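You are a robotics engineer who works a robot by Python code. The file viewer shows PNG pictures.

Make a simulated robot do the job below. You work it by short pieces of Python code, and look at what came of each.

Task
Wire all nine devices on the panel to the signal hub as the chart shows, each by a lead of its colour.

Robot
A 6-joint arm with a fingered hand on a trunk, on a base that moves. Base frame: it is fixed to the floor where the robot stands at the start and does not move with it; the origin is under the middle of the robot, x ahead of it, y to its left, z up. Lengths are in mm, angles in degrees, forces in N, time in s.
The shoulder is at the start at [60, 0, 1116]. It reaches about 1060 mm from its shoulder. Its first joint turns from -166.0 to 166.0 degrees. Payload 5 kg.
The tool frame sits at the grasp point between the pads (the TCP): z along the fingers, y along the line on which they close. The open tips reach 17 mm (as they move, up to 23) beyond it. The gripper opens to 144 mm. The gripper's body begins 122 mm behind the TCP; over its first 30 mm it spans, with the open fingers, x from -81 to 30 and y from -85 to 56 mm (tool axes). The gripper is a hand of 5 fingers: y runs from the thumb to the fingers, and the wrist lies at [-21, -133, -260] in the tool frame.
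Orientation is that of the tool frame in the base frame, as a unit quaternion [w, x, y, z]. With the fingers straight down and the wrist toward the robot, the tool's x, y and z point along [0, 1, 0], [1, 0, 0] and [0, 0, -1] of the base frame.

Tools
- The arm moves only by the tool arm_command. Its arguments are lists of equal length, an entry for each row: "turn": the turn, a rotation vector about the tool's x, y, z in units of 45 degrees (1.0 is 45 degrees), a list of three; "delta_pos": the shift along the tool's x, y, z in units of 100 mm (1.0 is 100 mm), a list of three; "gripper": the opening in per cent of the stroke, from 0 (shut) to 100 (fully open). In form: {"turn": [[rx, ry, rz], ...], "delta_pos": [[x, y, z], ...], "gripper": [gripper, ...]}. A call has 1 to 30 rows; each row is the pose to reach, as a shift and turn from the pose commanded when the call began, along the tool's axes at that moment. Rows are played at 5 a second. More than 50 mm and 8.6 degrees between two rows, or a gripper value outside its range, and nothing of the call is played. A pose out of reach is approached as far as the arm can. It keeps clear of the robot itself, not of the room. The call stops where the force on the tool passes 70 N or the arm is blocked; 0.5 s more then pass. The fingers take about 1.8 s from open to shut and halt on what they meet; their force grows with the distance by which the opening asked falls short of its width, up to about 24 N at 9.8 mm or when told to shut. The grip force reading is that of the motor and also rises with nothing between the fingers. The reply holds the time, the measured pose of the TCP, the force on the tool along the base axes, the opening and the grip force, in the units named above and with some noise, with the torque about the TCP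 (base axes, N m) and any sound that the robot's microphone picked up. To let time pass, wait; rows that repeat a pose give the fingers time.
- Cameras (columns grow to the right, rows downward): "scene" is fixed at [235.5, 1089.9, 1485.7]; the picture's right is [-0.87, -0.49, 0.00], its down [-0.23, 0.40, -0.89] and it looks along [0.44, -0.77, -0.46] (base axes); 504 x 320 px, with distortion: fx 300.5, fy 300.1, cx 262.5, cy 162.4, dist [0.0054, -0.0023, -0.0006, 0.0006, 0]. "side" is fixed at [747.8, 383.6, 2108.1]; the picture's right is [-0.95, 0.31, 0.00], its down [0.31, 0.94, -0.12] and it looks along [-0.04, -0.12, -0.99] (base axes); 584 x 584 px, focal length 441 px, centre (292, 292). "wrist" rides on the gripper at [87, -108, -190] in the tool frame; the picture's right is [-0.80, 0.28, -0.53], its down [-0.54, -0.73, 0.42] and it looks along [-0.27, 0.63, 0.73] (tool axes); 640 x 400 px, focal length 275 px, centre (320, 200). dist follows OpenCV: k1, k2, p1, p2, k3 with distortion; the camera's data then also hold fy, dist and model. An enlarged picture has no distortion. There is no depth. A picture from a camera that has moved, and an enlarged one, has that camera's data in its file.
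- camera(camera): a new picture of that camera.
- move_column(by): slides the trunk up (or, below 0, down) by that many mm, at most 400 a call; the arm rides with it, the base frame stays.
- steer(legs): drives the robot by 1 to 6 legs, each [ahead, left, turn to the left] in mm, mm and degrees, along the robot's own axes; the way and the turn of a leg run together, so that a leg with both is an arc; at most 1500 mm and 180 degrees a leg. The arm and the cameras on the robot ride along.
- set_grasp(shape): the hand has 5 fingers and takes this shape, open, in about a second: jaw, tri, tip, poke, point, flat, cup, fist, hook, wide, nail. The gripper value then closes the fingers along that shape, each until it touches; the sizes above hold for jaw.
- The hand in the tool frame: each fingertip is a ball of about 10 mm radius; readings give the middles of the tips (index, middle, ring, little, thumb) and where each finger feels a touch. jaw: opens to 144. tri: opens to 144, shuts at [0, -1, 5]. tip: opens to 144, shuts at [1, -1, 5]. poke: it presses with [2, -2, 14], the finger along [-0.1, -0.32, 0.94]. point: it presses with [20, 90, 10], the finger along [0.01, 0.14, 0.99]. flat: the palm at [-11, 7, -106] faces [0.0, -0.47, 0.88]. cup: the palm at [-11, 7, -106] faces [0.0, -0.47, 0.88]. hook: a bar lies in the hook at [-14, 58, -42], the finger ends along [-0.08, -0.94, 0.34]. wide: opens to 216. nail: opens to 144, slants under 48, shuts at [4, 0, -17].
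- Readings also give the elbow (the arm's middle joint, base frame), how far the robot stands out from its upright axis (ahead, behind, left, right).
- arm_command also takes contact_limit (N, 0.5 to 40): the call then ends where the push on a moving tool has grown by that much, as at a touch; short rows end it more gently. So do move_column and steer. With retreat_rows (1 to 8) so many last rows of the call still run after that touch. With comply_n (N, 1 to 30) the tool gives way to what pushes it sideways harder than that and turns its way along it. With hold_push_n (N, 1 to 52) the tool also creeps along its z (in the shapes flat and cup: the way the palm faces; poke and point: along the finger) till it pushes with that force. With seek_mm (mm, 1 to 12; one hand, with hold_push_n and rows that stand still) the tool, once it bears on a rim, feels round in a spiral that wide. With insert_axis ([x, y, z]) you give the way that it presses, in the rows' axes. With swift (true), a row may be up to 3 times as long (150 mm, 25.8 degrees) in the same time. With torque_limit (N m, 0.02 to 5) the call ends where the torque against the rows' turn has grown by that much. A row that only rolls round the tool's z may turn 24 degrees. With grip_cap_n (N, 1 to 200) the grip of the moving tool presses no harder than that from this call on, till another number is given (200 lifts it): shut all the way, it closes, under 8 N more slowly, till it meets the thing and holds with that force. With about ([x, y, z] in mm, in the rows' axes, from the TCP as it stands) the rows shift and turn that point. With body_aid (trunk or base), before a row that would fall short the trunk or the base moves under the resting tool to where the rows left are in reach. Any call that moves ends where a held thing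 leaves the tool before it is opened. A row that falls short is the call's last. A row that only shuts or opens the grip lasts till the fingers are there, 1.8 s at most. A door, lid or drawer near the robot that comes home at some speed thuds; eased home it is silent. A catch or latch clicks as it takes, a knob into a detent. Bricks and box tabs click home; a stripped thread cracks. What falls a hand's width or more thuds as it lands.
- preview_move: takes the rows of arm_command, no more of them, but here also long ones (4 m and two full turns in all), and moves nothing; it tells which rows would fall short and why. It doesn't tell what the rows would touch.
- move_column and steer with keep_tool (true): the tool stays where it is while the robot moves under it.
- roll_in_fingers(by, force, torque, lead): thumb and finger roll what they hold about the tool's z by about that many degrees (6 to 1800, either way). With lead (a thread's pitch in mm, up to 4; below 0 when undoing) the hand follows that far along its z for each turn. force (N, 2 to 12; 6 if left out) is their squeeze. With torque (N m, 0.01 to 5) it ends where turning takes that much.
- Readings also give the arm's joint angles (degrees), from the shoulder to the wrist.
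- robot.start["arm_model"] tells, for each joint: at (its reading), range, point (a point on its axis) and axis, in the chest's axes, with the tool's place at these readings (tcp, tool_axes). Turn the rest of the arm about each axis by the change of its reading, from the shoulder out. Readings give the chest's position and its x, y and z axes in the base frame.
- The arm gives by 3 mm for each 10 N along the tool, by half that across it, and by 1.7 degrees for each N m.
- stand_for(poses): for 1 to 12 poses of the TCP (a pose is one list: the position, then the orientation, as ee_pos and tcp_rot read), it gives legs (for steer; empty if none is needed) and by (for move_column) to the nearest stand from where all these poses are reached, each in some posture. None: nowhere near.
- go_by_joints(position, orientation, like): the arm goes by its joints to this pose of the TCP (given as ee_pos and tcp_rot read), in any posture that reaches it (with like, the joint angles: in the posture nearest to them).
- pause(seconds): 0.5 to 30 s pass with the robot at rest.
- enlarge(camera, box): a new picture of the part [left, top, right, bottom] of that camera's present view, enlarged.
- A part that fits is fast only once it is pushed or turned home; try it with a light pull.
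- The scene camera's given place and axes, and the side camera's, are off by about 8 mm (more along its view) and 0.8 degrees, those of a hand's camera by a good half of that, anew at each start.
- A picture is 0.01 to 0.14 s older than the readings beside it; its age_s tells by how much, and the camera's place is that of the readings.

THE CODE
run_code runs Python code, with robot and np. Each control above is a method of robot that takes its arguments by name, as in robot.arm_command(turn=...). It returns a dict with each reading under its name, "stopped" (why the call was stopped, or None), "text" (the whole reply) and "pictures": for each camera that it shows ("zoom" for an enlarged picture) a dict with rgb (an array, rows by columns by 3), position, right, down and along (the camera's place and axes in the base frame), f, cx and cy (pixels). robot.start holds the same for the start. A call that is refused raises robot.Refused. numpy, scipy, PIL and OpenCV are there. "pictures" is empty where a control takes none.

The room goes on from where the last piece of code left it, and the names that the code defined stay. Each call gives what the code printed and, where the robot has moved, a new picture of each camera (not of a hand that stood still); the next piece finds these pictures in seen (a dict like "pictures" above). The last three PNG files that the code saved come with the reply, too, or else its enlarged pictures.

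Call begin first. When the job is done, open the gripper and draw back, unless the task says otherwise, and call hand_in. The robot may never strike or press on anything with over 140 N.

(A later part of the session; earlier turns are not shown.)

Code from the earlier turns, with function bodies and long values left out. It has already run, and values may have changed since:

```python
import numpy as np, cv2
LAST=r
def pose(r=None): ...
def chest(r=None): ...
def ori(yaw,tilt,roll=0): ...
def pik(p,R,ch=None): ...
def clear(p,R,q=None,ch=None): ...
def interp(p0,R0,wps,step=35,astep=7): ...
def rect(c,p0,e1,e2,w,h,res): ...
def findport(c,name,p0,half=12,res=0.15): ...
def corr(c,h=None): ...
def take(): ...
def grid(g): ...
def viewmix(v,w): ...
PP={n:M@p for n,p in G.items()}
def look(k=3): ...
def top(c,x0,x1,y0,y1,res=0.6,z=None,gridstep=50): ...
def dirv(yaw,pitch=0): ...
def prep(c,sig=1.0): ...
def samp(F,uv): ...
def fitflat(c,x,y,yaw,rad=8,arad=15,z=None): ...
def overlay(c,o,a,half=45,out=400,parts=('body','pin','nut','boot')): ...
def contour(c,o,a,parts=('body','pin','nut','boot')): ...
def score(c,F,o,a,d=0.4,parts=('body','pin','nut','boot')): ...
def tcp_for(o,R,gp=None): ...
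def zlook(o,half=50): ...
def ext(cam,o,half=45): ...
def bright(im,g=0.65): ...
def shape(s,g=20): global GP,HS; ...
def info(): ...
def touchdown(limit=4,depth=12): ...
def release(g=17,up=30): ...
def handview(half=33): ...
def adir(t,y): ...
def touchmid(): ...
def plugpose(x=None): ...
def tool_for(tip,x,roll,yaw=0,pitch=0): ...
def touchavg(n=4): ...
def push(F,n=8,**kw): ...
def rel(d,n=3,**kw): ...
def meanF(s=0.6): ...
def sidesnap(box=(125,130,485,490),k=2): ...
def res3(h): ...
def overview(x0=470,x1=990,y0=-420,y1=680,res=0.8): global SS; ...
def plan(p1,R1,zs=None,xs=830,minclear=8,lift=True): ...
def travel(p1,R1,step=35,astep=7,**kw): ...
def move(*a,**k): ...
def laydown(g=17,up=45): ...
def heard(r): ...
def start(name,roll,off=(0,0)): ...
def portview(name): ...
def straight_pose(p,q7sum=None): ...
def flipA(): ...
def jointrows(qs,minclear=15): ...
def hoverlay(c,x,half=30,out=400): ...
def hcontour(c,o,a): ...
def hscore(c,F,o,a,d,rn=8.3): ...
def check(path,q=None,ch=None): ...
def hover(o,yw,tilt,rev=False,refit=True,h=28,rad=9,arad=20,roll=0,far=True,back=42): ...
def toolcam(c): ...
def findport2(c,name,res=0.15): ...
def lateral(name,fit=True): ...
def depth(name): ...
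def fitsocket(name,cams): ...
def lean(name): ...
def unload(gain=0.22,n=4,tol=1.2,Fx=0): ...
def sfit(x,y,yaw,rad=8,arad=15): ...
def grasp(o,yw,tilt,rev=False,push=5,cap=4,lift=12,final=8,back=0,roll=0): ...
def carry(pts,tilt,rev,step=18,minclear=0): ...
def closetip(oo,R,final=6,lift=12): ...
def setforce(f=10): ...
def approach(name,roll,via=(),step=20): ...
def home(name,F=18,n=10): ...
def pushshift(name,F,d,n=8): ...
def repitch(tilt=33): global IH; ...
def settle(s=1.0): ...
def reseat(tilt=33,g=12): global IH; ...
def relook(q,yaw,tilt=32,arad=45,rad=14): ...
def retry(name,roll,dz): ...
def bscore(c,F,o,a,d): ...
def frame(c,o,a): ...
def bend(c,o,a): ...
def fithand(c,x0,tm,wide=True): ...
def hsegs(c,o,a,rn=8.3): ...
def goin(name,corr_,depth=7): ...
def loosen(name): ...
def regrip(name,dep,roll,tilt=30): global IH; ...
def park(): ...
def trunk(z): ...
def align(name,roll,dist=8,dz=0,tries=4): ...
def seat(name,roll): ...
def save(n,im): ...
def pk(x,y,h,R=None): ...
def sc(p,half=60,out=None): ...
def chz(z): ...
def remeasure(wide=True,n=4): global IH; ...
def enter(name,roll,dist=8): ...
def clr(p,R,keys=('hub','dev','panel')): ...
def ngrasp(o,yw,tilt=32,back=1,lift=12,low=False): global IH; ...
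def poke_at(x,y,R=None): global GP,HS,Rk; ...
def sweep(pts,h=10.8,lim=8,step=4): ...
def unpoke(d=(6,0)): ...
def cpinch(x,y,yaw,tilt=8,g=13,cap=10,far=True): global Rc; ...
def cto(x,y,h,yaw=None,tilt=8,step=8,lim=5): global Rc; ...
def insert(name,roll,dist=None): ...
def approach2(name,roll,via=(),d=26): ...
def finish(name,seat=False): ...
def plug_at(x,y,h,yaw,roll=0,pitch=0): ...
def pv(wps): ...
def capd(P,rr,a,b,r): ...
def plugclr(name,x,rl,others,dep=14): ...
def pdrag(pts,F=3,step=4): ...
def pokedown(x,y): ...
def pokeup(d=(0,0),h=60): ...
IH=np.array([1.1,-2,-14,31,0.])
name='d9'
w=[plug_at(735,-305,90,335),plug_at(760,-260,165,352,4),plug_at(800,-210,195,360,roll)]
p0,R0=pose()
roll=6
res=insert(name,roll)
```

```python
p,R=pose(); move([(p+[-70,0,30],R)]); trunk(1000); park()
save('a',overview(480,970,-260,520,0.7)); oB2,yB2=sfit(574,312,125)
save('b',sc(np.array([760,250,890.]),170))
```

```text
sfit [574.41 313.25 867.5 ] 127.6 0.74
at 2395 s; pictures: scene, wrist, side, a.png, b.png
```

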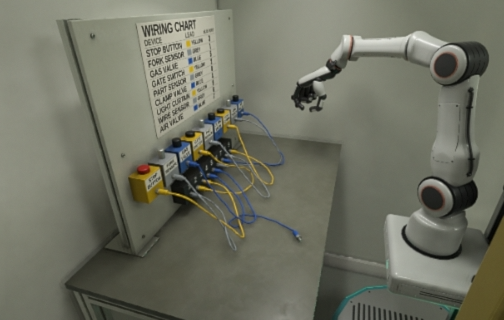

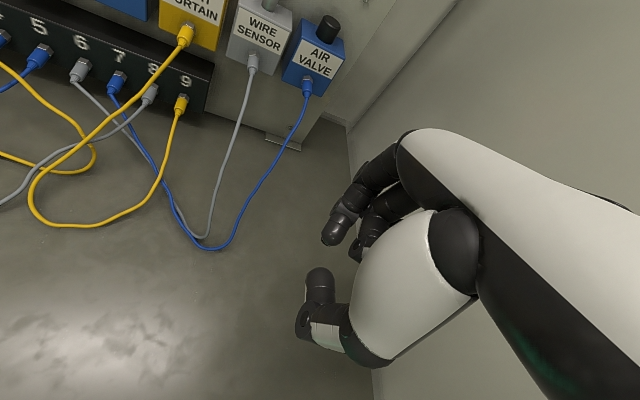

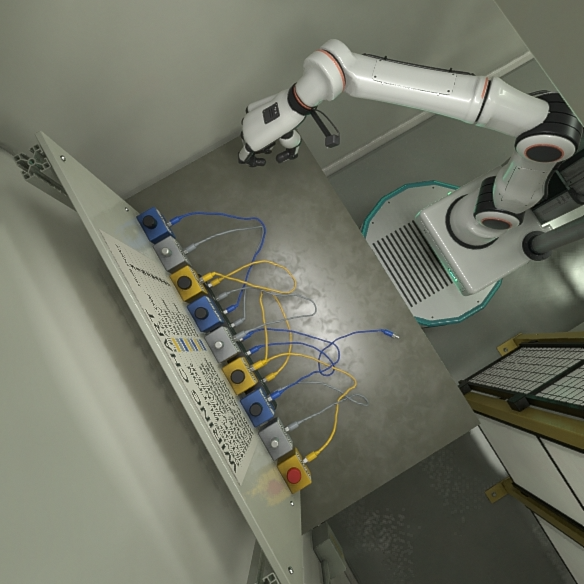

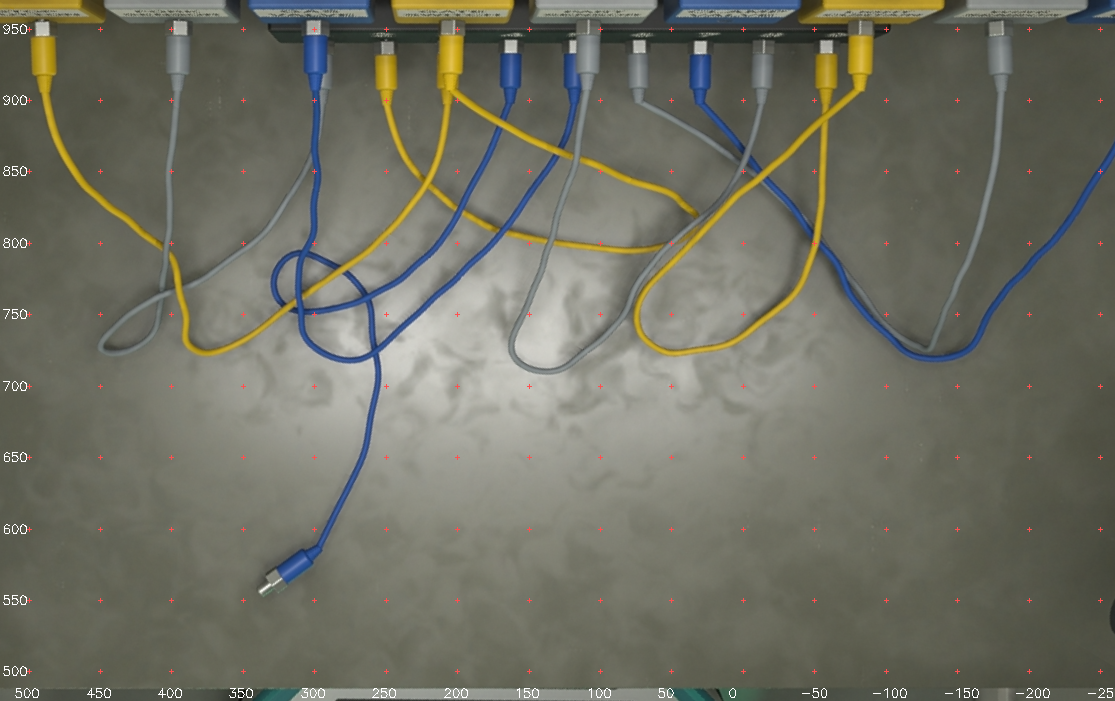

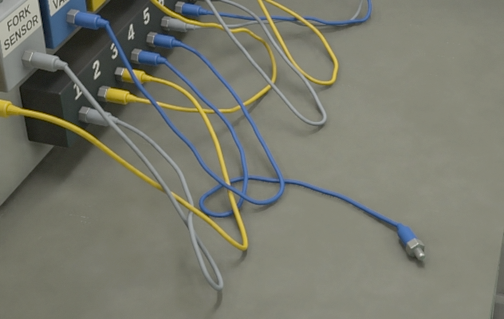

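```python
IH=np.array([1.7,-1.2,-13.3,29,0.])
R=ori(yB2,31); print(pik(tcp_for(oB2,R),R),pik(tcp_for(oB2-35*dirv(yB2)+[0,0,55],R),R))
for x,y,h,yw in ((540,300,22,150),(500,270,22,170),(460,240,22,180),(430,210,22,180),(410,190,22,180),(500,100,22,190),(550,40,22,188)):
    p,R=plug_at(x,y,h,yw); print('  ',x,y,h,yw,pik(p,R),clear(p,R))
print(LAST['stands out'],LAST['robot x, y, heading'])
o,yw,im=hover(oB2,yB2,31,back=35,h=30); save('a',im)
```

```text
[([7, 8, 130, 47, 62, -97], 17), ([7, 8, 130, -99, -62, 116], 17)] [([10, 6, 124, 38, 70, -92], 23), ([10, 6, 124, -104, -70, 127], 23)]
   540 300 22 150 [([6, 11, 123, 28, 79, -109], 24), ([6, 11, 123, -107, -79, 116], 24)] (17.2, 'table', 3)
   500 270 22 170 [([6, 13, 119, 12, 92, -124], 28), ([6, 13, 119, -113, -92, 111], 28)] (17.2, 'table', 3)
   460 240 22 180 [([7, 11, 122, 3, 98, -133], 25), ([7, 11, 122, -117, -98, 107], 25)] (21.7, 'table', 3)
   430 210 22 180 [([12, 8, 126, 0, 100, -137], 21), ([12, 8, 126, -119, -100, 104], 21)] (24.8, 'table', 10)
   410 190 22 180 [([15, 6, 129, -3, 101, -140], 18), ([15, 6, 129, -121, -101, 102], 18)] (24.8, 'table', 10)
   500 100 22 190 [([19, 23, 106, -18, 114, -154], 18), ([19, 23, 106, -123, -114, 102], 41)] (17.2, 'table', 3)
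   550 40 22 188 [([23, 32, 91, -25, 123, -159], 13), ([23, 32, 91, -119, -123, 107], 41)] (17.2, 'table', 3)
[614.0, 319.0, 319.0, 465.0] [69.6, 187.0, 12.3]
fit [573.63 313.8  867.5 ] 124.2 1.07
at 2402 s; pictures: scene, wrist, side, a.png
```

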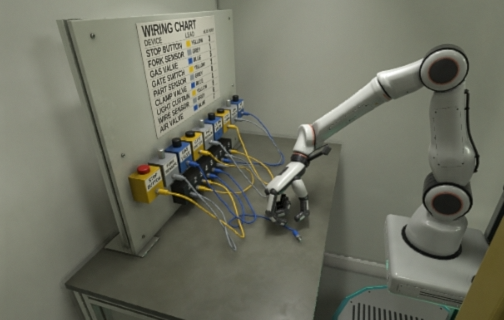

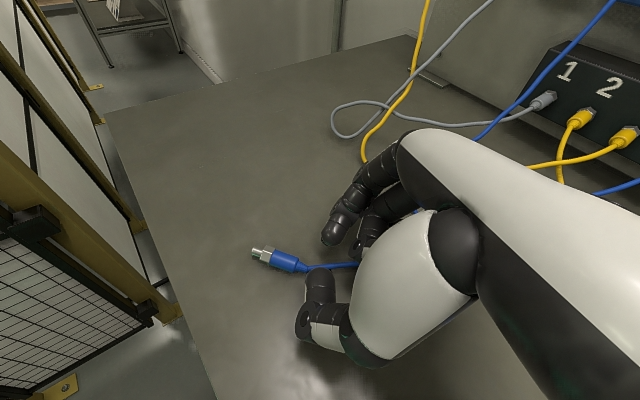

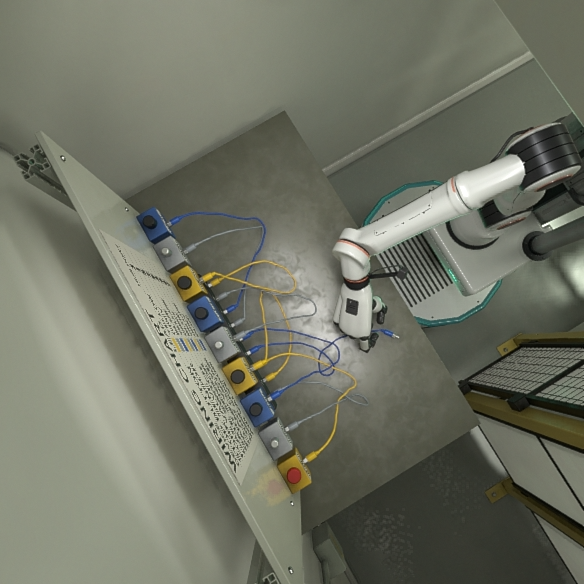

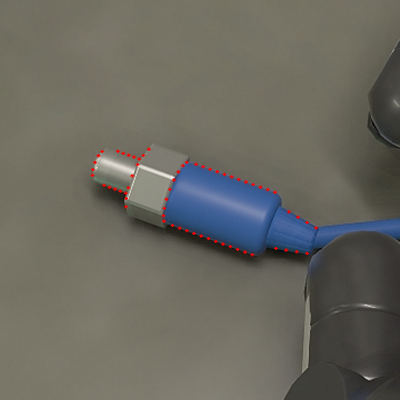

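```python
ok=ngrasp(o,yw+2,tilt=31,back=0.5); print(ok,LAST['joint angles'])
if ok:
    setforce(); save('a',remeasure(n=3))
    move([plug_at(545,305,22,150),plug_at(505,285,22,172)],step=8,astep=4,minclear=0); settle(0.8); info()
    save('b',sc(np.array([700,250,890.]),200))
```

```text
pinch centre [576.97 313.17 871.77] err [-1.98 -2.32] [None, None, None, None, [-3.3, -25.2, -7.5]]
  w 7.1 gf 8.8 touch [[2.9, 6.9, -14.6], None, None, None, [4.2, -7.6, -15.2]] meanF [ 0.   0.  -0.2] snd []
True [7.1, 6.0, 0.0, 130.5, 46.6, 62.3, -94.8]
  bend -7.1 +- 1.1 k 0.69 in hand [  1.43  -1.91 -12.88  32.98  -2.27] 0.87 touch [  2.9   -1.15 -14.5 ] 14.3 w 7.1 8.7
  w 6.7 gf 9.0 touch [[2.4, 4.5, -14.4], None, None, None, [2.6, -7.8, -15.1]] meanF [ 0.2 -0.  -0.2] snd []
at 2419 s; pictures: scene, wrist, side, a.png, b.png
```

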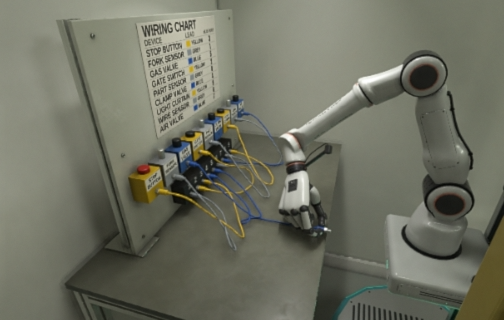

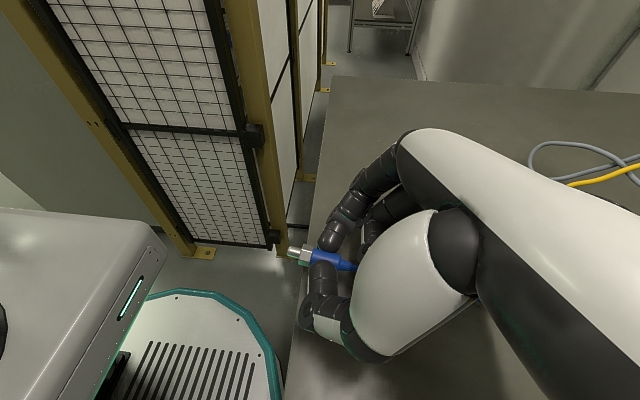

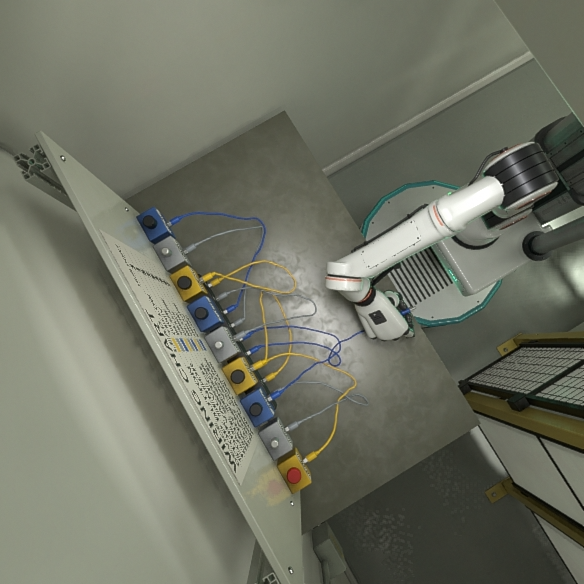

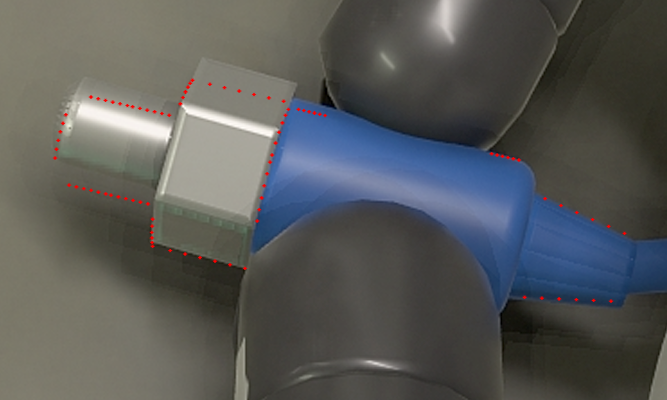

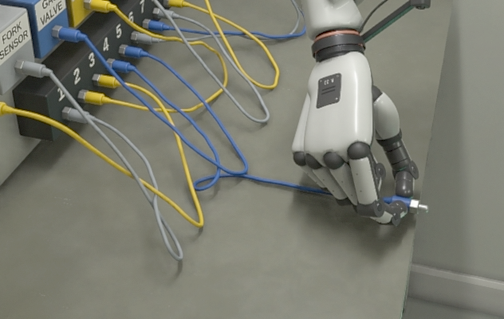

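```python
save('a',remeasure(n=2))
save('b',ext('side',np.array([740,260,875.]),90)); save('c',sc(np.array([740,260,875.]),80))
```

```text
bend -3.3 +- 0.7 k 0.66 in hand [  1.63  -1.7  -12.63  28.76  -2.53] 1.14 touch [  2.25  -1.33 -14.22] 13.0 w 6.7 8.6
Traceback (most recent call last):
  File "code258", line 2, in <module>
    save('b',ext('side',np.array([740,260,875.]),90)); save('c',sc(np.array([740,260,875.]),80))
    ~~~~^^^^^^^^^^^^^^^^^^^^^^^^^^^^^^^^^^^^^^^^^^^^^
  File "code120", line 1, in save
    def save(n,im): Image.fromarray(im).save('/tmp/'+n.replace('.png','')+'.png')
                    ~~~~~~~~~~~~~~~^^^^
AttributeError: 'dict' object has no attribute '__array_interface__'
at 2420 s; pictures: scene, wrist, side, a.png
```

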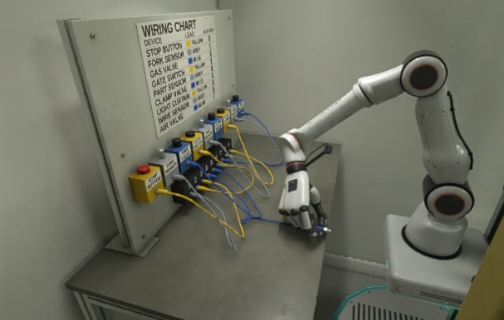

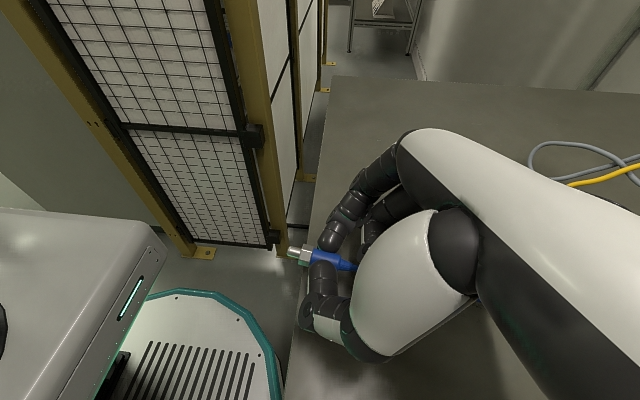

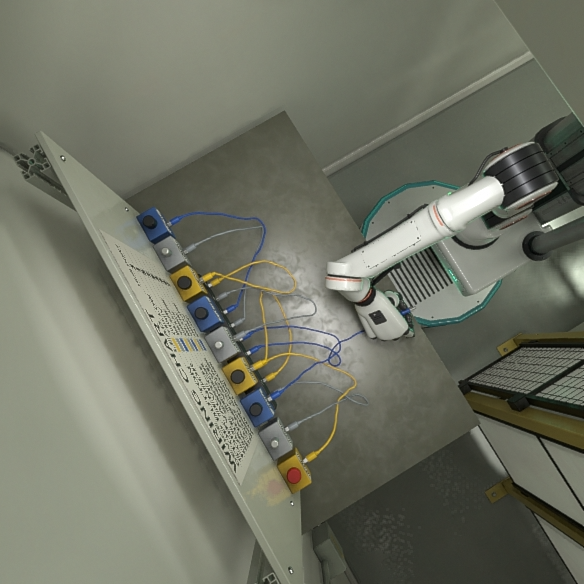

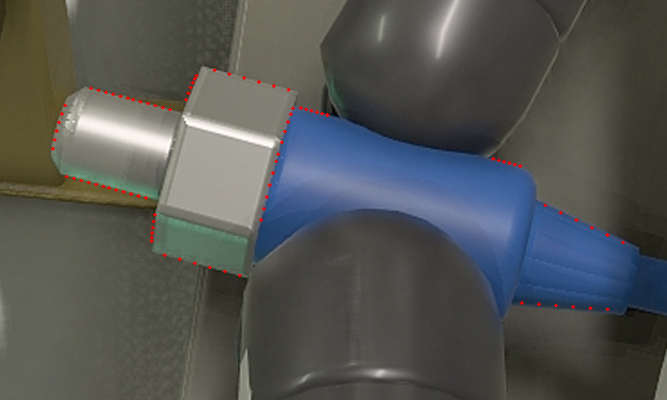

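```python
save('b',ext('side',np.array([740,260,875.]),90)['rgb']); save('c',sc(np.array([740,260,875.]),80))
```

```text
at 2420 s; pictures: b.png, c.png
```

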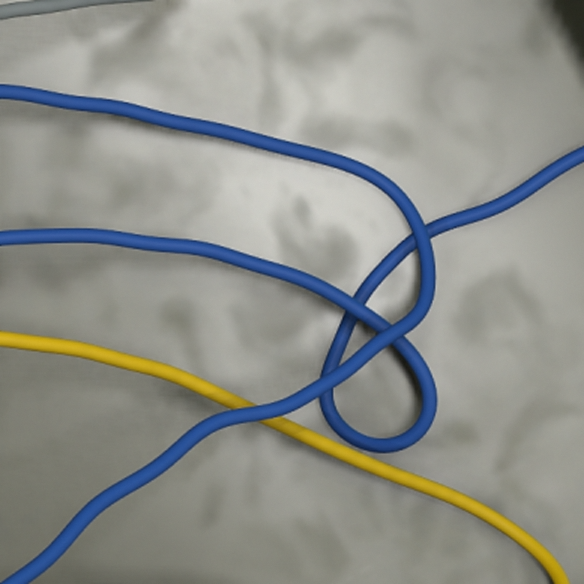

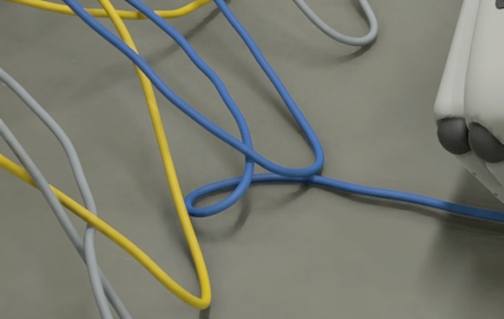

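```python
for P in ((480,265,25,182),(460,250,28,186)):
    move([plug_at(*P)],step=5,astep=3,minclear=0,contact_limit=2.5); settle(0.8); info()
save('b',ext('side',np.array([720,240,875.]),110)['rgb']); save('c',sc(np.array([700,240,875.]),130))
```

```text
w 6.7 gf 8.6 touch [[3.8, 4.9, -13.6], None, None, None, [2.3, -8.3, -15.5]] meanF [-0.2  0.2  0.1] snd []
  w 6.6 gf 9.3 touch [[2.5, 5.4, -13.9], None, None, None, [2.4, -7.7, -15.2]] meanF [-0.2  0.2 -0.2] snd []
at 2425 s; pictures: scene, wrist, side, b.png, c.png
```

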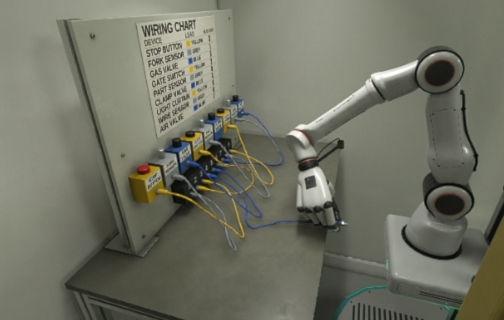

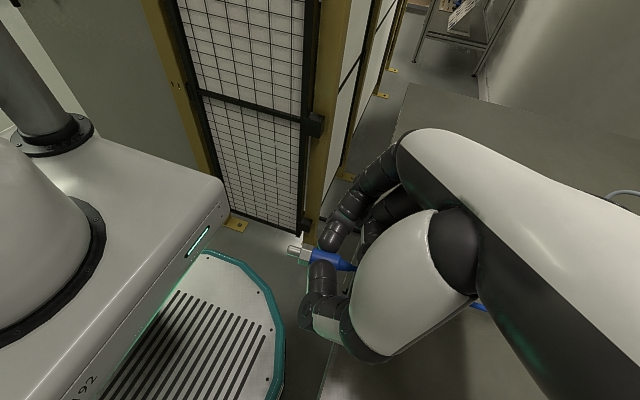

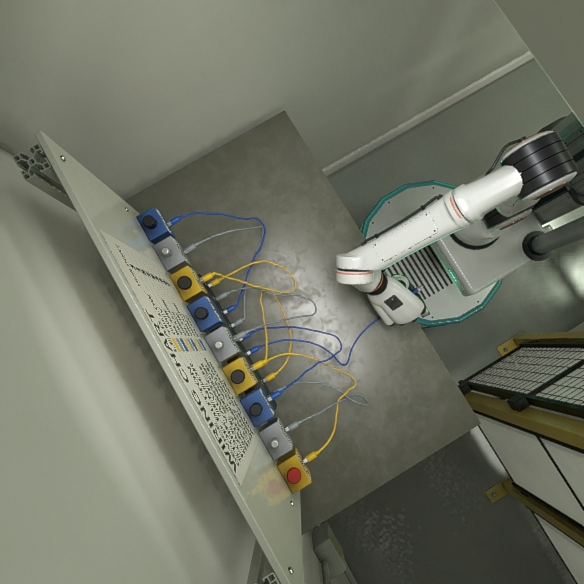

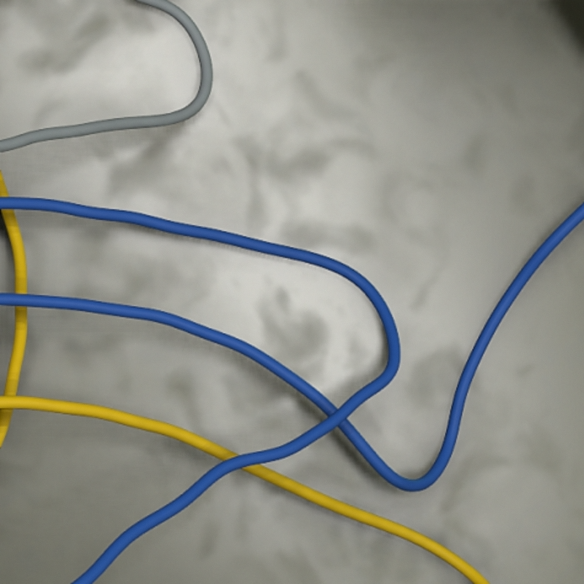

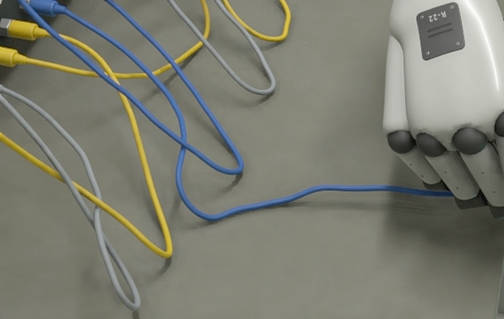

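```python
move([plug_at(470,180,28,188),plug_at(500,100,24,190),plug_at(535,30,22,190)],step=8,astep=3,minclear=0); settle(0.8); info(); print(LAST['joint angles'])
save('b',overview(480,970,-160,420,0.7)); save('c',sc(np.array([700,180,885.]),190))
```

```text
w 6.7 gf 8.7 touch [[3.4, 4.6, -14.5], None, None, None, [2.1, -8.3, -15.6]] meanF [ 0.   0.2 -0.3] snd []
[24.9, 29.8, 0.0, 94.2, -24.3, 121.2, -159.3]
at 2432 s; pictures: scene, wrist, side, b.png, c.png
```

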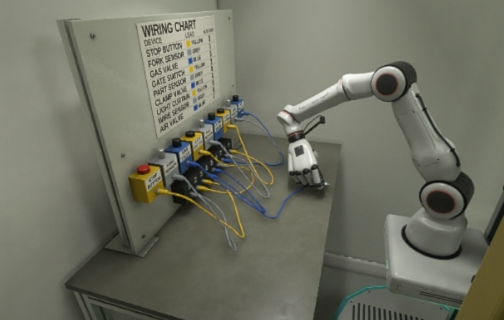

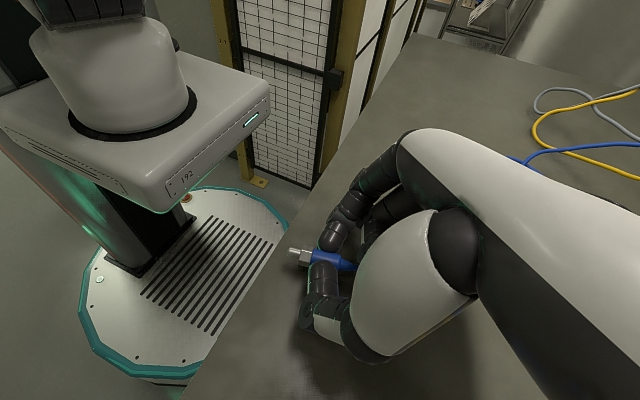

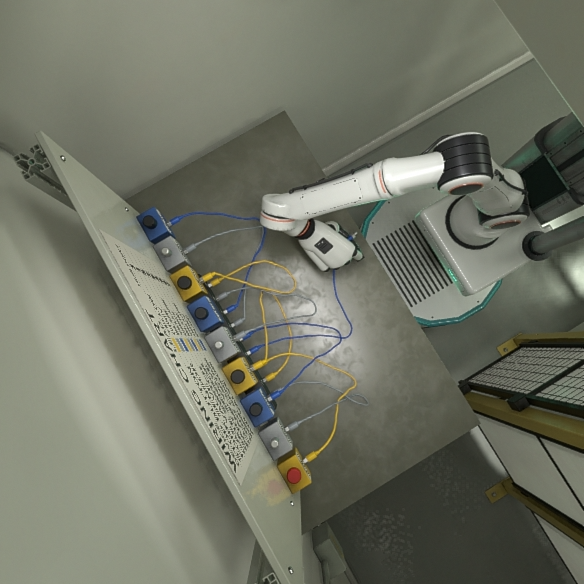

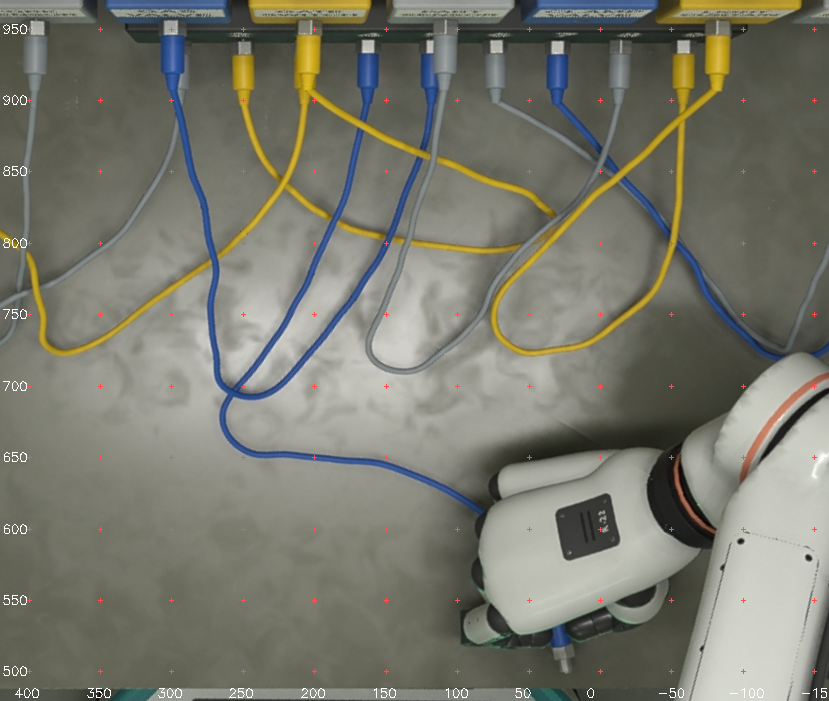

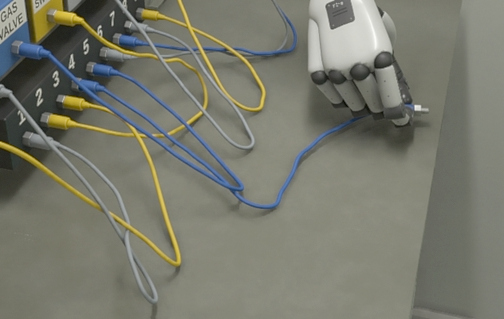

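```python
w=[plug_at(555,-5,22,188),plug_at(572,-35,20,185)]
p0,R0=pose(); print(check(interp(p0,R0,w)))
move(w,step=8,astep=3,minclear=0); settle(0.6); info()
q=laydown(15,40); settle(1.0); info()
v=look(); 
o,yw,s_=fitflat(v,q[0],q[1],200,25,50); print(o,yw,s_); save('a',overlay(v,o,dirv(yw),half=55))
save('c',sc(np.array([680,130,885.]),200))
```

```text
{'ok': True, 'margin': 8, 'jump': 7, 'q6': 124, 'clear': (15.9, 'table', 3), 'q': array([  30.,   40.,    0.,   79.,  -30.,  131., -164.])}
  w 6.8 gf 9.5 touch [[3.1, 5.7, -13.5], None, None, None, [3.5, -7.9, -14.6]] meanF [ 0.1 -0.  -0.1] snd []
laid at [572.45 -33.89 872.37]
  w 22.0 gf 0.0 touch None meanF [-0.1 -0.1  0.3] snd []
[585.85 -18.2  867.5 ] 232.88278545543682 0.6027533802595259
at 2443 s; pictures: scene, wrist, side, a.png, c.png
```

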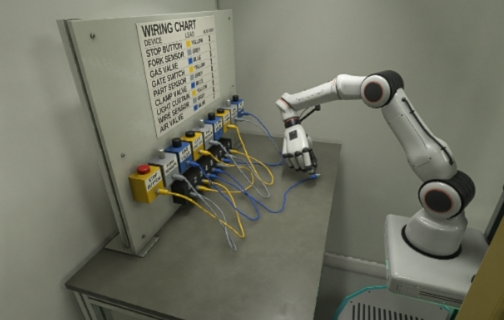

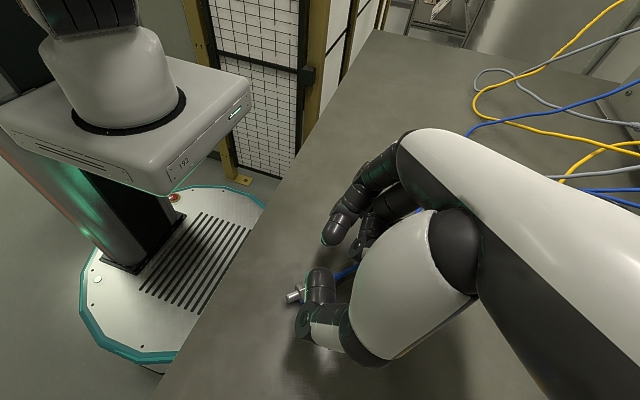

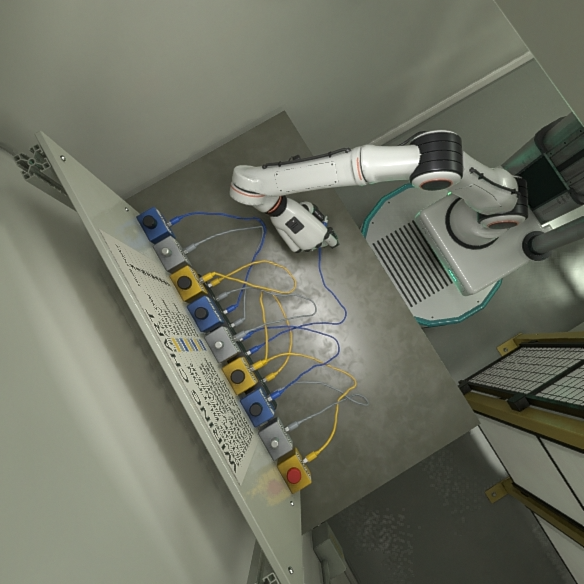

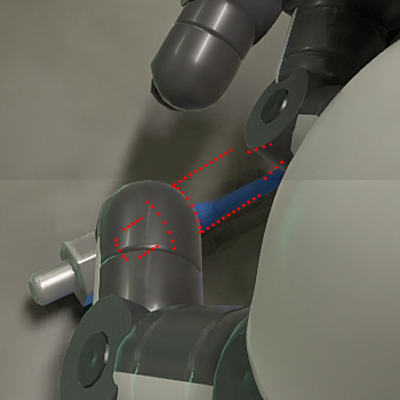

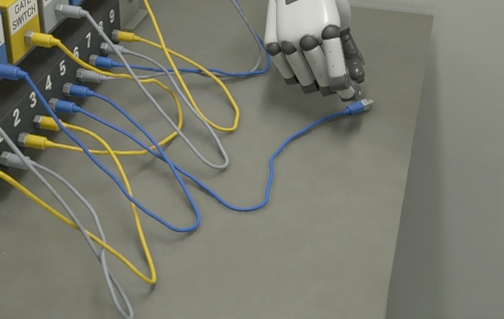

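```python
p,R=pose(); move([(p+[0,-20,80],R)],step=20)
park()
save('a',overview(480,970,-160,420,0.7)); o,yw=sfit(573,-35,230,12,25)
for z in (950,975,1000):
  for d in (0,10):
    R=ori(yw+d,31); print(z,d,pik(tcp_for(o,R),R,ch=chz(z)),pik(tcp_for(o-35*dirv(yw)+[0,0,50],R),R,ch=chz(z)))
```

```text
Traceback (most recent call last):
  File "code263", line 1, in <module>
    p,R=pose(); move([(p+[0,-20,80],R)],step=20)
                ~~~~^^^^^^^^^^^^^^^^^^^^^^^^^^^^
  File "code48", line 36, in move
    with contextlib.redirect_stdout(f): r=_move(*a,**k)
                                          ~~~~~^^^^^^^^
  File "code10", line 41, in move
    if not force and (not c['ok'] or c['clear'][0]<minclear): raise RuntimeError(str(c))
                                                              ^^^^^^^^^^^^^^^^^^^^^^^^^^
RuntimeError: {'ok': False, 'margin': -7, 'jump': 354, 'q6': 140, 'clear': (59.1, 'table', 3), 'q': array([ 32.,  36.,   0.,  69., -53., 161., 176.])}
at 2443 s; pictures: none, as the robot has not moved
```

```python
p,R=pose(); move([(p+[-5,-5,25],ori(176,26)),(p+[0,-30,80],ori(150,15))],step=15)
park()
save('a',overview(480,970,-160,420,0.7)); o,yw=sfit(573,-35,230,12,25)
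for z in (950,975,1000):
  for d in (0,10):
    R=ori(yw+d,31); print(z,d,pik(tcp_for(o,R),R,ch=chz(z)),pik(tcp_for(o-35*dirv(yw)+[0,0,50],R),R,ch=chz(z)))
```

```text
sfit [572.13 -39.14 867.5 ] 226.2 0.75
950 0 [([17, 37, 79, -62, 142, 161], 11), ([17, 37, 79, -131, -142, 93], 22)] [([14, 37, 72, -77, 162, 147], 2), ([14, 37, 72, -112, -162, 112], 2)]
950 10 [([14, 34, 83, -64, 137, 159], 13), ([14, 34, 83, -140, -137, 83], 24)] [([12, 35, 76, -76, 155, 146], 9), ([12, 35, 76, -124, -155, 98], 9)]
975 0 [([17, 38, 81, -58, 137, 166], 6), ([17, 38, 81, -135, -137, 89], 27)] [([14, 38, 74, -69, 153, 155], 11), ([14, 38, 74, -120, -153, 104], 11)]
975 10 [([14, 36, 84, -60, 133, 162], 10), ([14, 36, 84, -143, -133, 80], 21)] [([12, 36, 77, -70, 148, 152], 16), ([12, 36, 77, -130, -148, 92], 16)]
1000 0 [([17, 40, 81, -55, 132, 169], 3), ([17, 40, 81, -138, -132, 86], 26)] [([14, 39, 75, -63, 146, 161], 11), ([14, 39, 75, -125, -146, 98], 18)]
1000 10 [([14, 38, 85, -57, 128, 166], 6), ([14, 38, 85, -146, -128, 78], 18)] [([12, 37, 79, -65, 142, 158], 14), ([12, 37, 79, -135, -142, 88], 22)]
at 2449 s; pictures: scene, wrist, side, a.png
```

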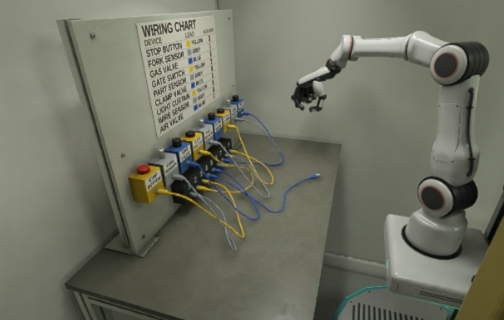

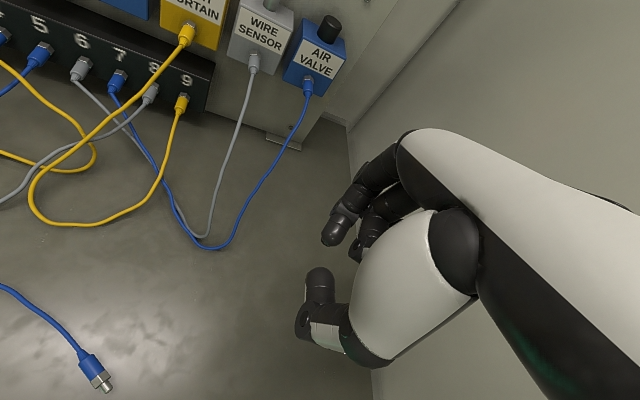

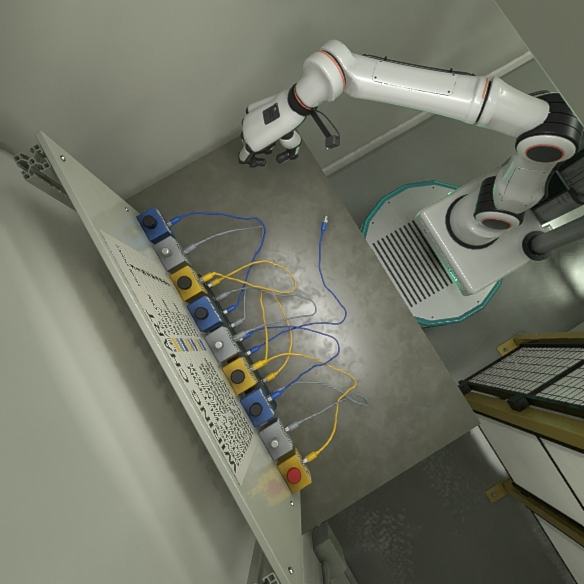

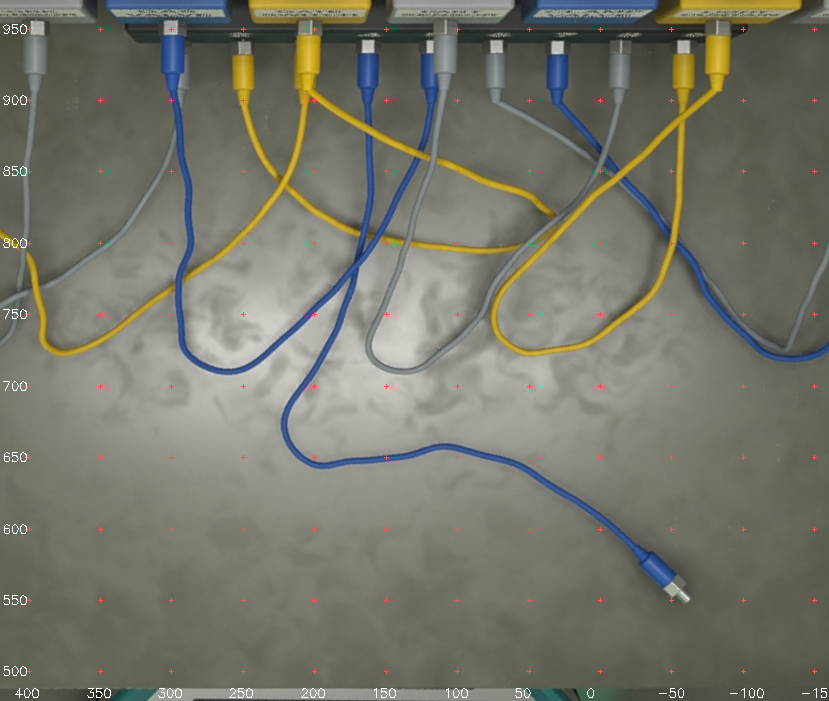

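```python
oB2,yB2=o,yw
travel([650,-150,1030],ori(20,10))
trunk(965)
travel([620,-130,990],ori(-70,25))
print(LAST['joint angles'])
hy=yB2+8; R=ori(hy,31)
wps=[(np.array([595,-70,955.]),ori(-105,30)),(tcp_for(oB2-35*dirv(hy)+[0,0,45],R),R),(tcp_for(oB2-35*dirv(hy)+[0,0,30],R),R),(tcp_for(oB2,R),R)]
p0,R0=pose(); c=check(interp(p0,R0,wps)); print(c)
r=pv(wps)
if c['ok'] and 'every row is in reach' in r['text']:
    move(wps[:2],step=20,astep=5,contact_limit=6)
    o,yw,im=hover(oB2,hy,31,back=35,h=30,far=False); save('a',im); print(LAST['joint angles'],chest()[0])
```

```text
[13.0, 17.0, 0.0, 88.8, -78.3, 118.5, 118.3]
{'ok': True, 'margin': 11, 'jump': 8, 'q6': 124, 'clear': (-1.5, 'table', 3), 'q': array([ 15.,  36.,   0.,  83., -61., 136., 161.])}
every row is in reach
fingertips at the last pose, as now bent (base frame): [[546.0, 99.0, 867.0], [586.0, 125.0, 902.0], [600.0, 147.0, 901.0], [608.0, 164.0, 900.0], [586.0, 84.0, 868.0]]
fit [571.65 -38.66 867.5 ] 224.4 1.05
[12.0, 36.0, 0.0, 78.0, -66.9, 145.9, 155.7] [110.88 166.06 964.8 ]
at 2466 s; pictures: scene, wrist, side, a.png
```

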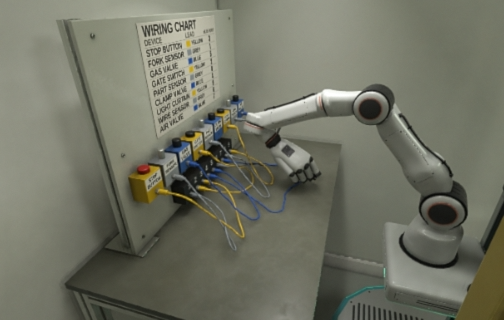

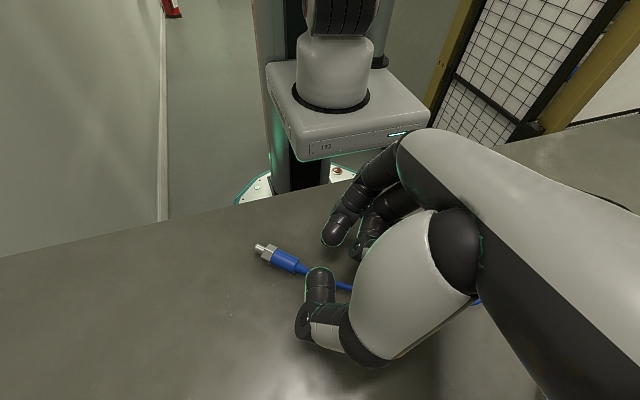

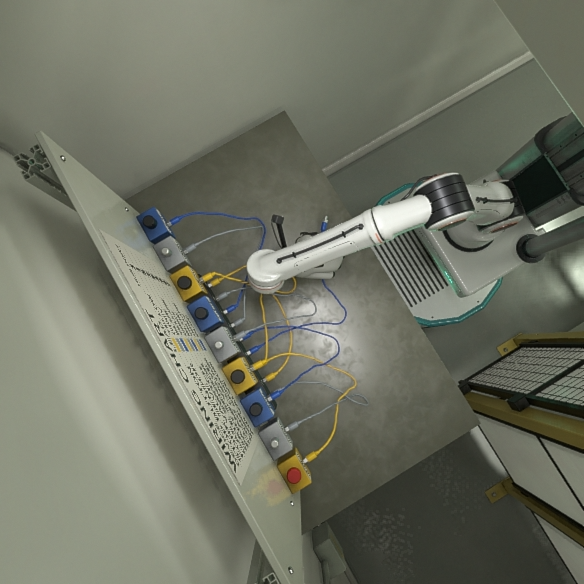

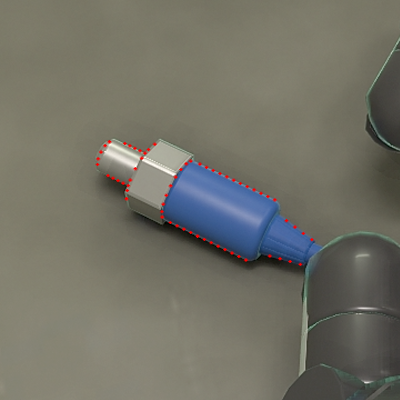

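```python
ok=ngrasp(o,yw+4,tilt=31,back=0.5); print(ok,LAST['joint angles'])
if ok:
    setforce(); save('a',remeasure(n=3))
    name='d6'
    for r_ in (0,6,12):
        T_=tool_for(PP[name]+[16,0,0],IH,r_); print(r_,clr(*T_),plugclr(name,IH,r_,['d5','d7']),pik(*T_),pik(*T_,ch=chz(1000)))
    roll=6
    w=[plug_at(580,-50,30,250),plug_at(600,-50,60,280),plug_at(630,-35,110,315),plug_at(680,0,170,345,3),plug_at(740,30,200,360,roll),plug_at(800,41,200,360,roll)]
    p0,R0=pose(); print(check(interp(p0,R0,w))); print([pik(*x) for x in w])
```

```text
pinch centre [570.05 -38.55 872.26] err [ 1.48 -1.28] None
  w 6.8 gf 9.2 touch [[2.9, 6.3, -12.6], None, None, None, [4.1, -7.6, -13.7]] meanF [ 0.1 -0.  -0.2] snd []
True [16.5, 36.2, 0.0, 80.8, -62.3, 140.9, 160.9]
  bend -2.6 +- 0.7 k 0.58 in hand [  1.44  -1.12 -12.48  26.93  -0.5 ] 1.06 touch [  3.55  -1.1  -13.15] 15.0 w 6.8 9.0
0 [('hub', 63.5, 3), ('dev', 4.8, 3), ('panel', 50.8, 18)] [('d5', 15.7, 3), ('d7', 18.0, 0), ('dev', 6.8, 3)] [([-1, 29, 66, -64, 77, 90], 64), ([-1, 29, 66, 160, -77, -46], 4)] [([-1, 29, 71, -64, 73, 95], 69), ([-1, 29, 71, 157, -73, -44], 7)]
6 [('hub', 61.9, 0), ('dev', 4.8, 3), ('panel', 50.8, 18)] [('d5', 18.4, 3), ('d7', 16.0, 0), ('dev', 6.8, 3)] [([1, 29, 64, -57, 77, 87], 62), ([1, 29, 64, 167, -77, -50], -3)] [([1, 29, 69, -56, 72, 92], 67), ([1, 29, 69, 164, -72, -48], 0)]
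12 [('hub', 57.2, 0), ('dev', 4.8, 3), ('panel', 50.8, 18)] [('d5', 21.8, 3), ('d7', 13.0, 1), ('dev', 6.8, 3)] [([3, 29, 63, -49, 78, 83], 61), ([3, 29, 63, 174, -78, -53], -10)] [([3, 29, 68, -49, 72, 88], 66), ([3, 29, 68, 171, -72, -52], -7)]
{'ok': True, 'margin': 14, 'jump': 6, 'q6': 69, 'clear': (15.4, 'table', 3), 'q': array([  1.,   8.,   0.,  91., -56.,  71.,  92.])}
[[([13, 30, 87, -65, 132, 150], 22), ([13, 30, 87, -149, -132, 67], 15)], [([6, 20, 97, -71, 118, 140], 32), ([6, 20, 97, -172, -118, 39], -8)], [([1, 5, 109, -74, 98, 126], 38), ([1, 5, 109, 166, -98, 6], -2)], [([1, -5, 111, -66, 78, 107], 36), ([1, -5, 111, 158, -78, -29], 6)], [([3, -2, 102, -55, 69, 92], 45), ([3, -2, 102, 163, -69, -50], 1)], [([1, 8, 91, -56, 71, 92], 56), ([1, 8, 91, 163, -71, -48], 1)]]
at 2479 s; pictures: scene, wrist, side, a.png
```

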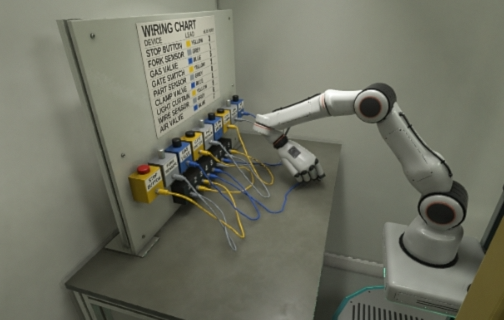

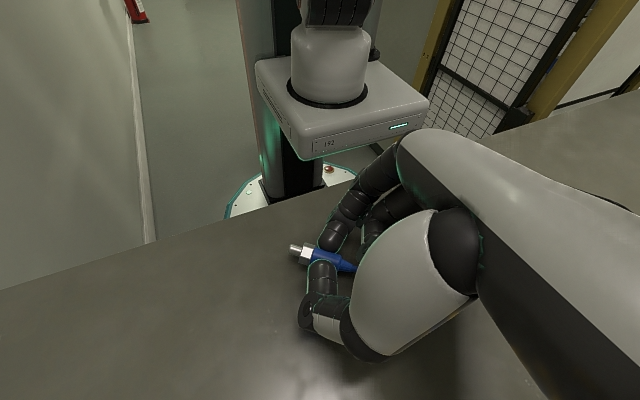

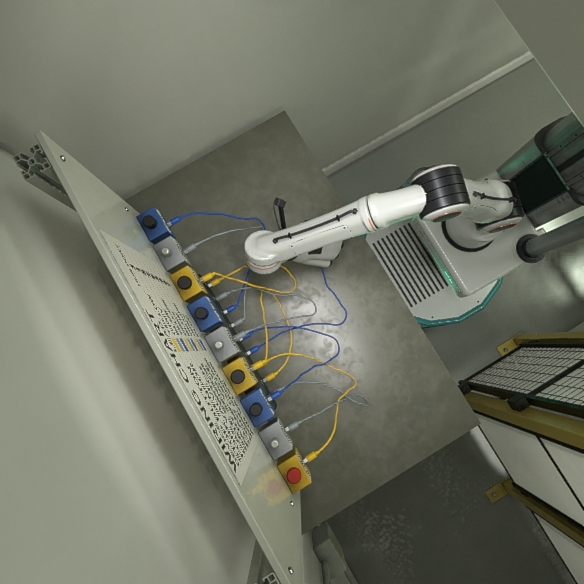

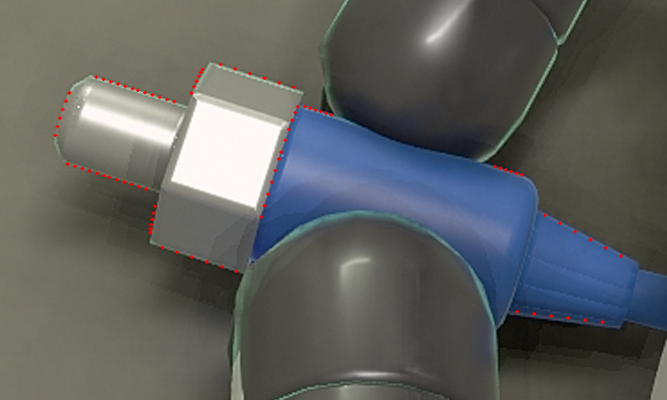

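```python
roll=4
move(w,step=12,astep=4,minclear=0); settle(0.8); info()
save('a',sc(np.array([790,80,950.]),200)); save('b',remeasure(n=2))
```

```text
w 6.4 gf 8.8 touch [[3.3, 6.2, -13.4], None, None, None, [2.4, -8.4, -15.6]] meanF [ 0.1  0.4 -0.1] snd []
  bend -4.7 +- 1.6 k 0.63 in hand [  1.7   -1.31 -14.03  29.63  -0.66] 0.93 touch [  3.7   -1.12 -14.62] 13.8 w 6.4 9.2
at 2491 s; pictures: scene, wrist, side, a.png, b.png
```

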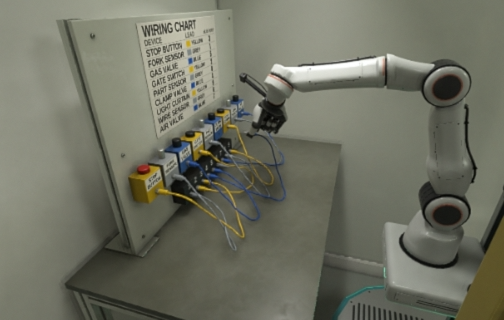

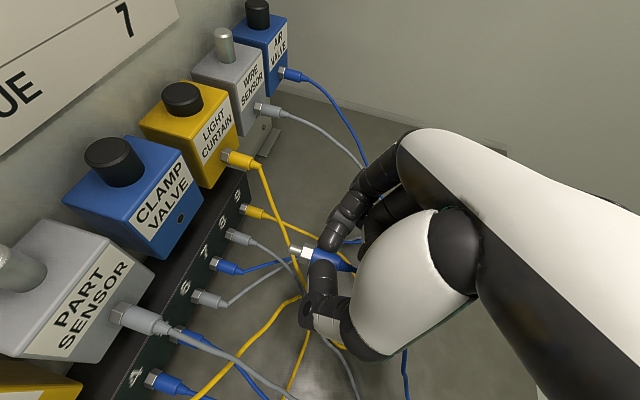

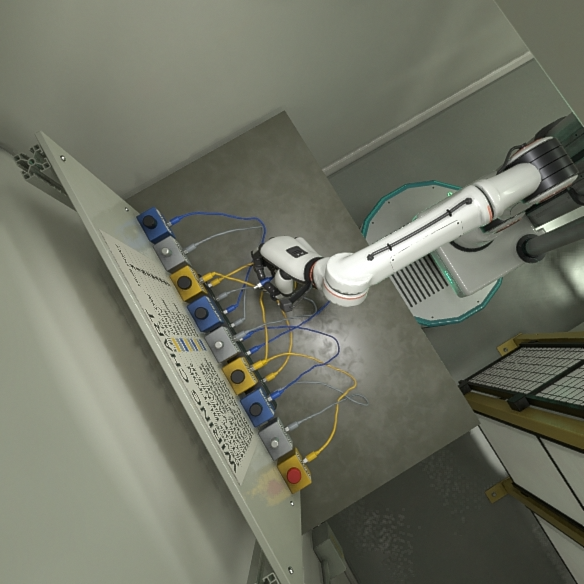

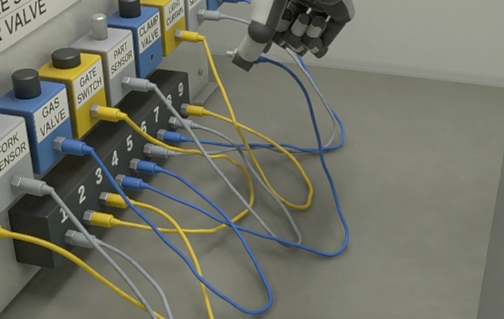

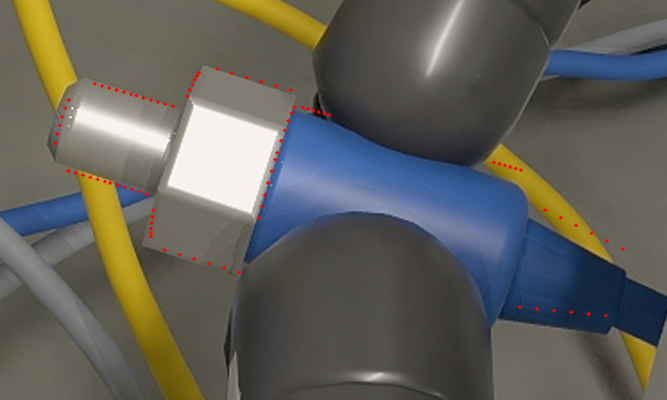

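```python
T=touchavg(4); tm=T.mean(0); print(T,tm)
c=handview(); best=[]
for x0 in ([1.7,-1.3,-13,27,0],[2.5,-1.3,-13,22,0],[3,-1.3,-13,18,0],[3,-1.3,-12,14,0],[3.2,-1.3,-12.5,24,2]):
    x,s_=fithand(c,np.array(x0,float),tm,wide=False); print(x,round(s_,2)); best.append((s_,x))
IH=max(best,key=lambda t:t[0])[1]; save('a',hoverlay(c,IH,out=667))
```

```text
[[  4.     5.7  -14.1 ]
 [  3.    -8.2  -15.05]] [  3.5   -1.25 -14.58]
  bend -0.2 +- 0.7 k 0.64 [  1.83  -1.87 -13.06  24.49  -1.06] 1.05
  bend -0.2 +- 0.7 k 0.64 [  1.85  -1.91 -13.12  24.45  -1.03] 1.05
  bend -0.2 +- 0.7 k 0.64 [  1.83  -1.87 -13.06  24.49  -1.06] 1.05
  bend -0.3 +- 0.7 k 0.64 [  1.81  -1.84 -13.02  24.48  -1.04] 1.05
  bend -0.3 +- 0.7 k 0.64 [  1.85  -1.91 -13.13  24.5   -1.04] 1.05
at 2493 s; pictures: scene, wrist, side, a.png
```

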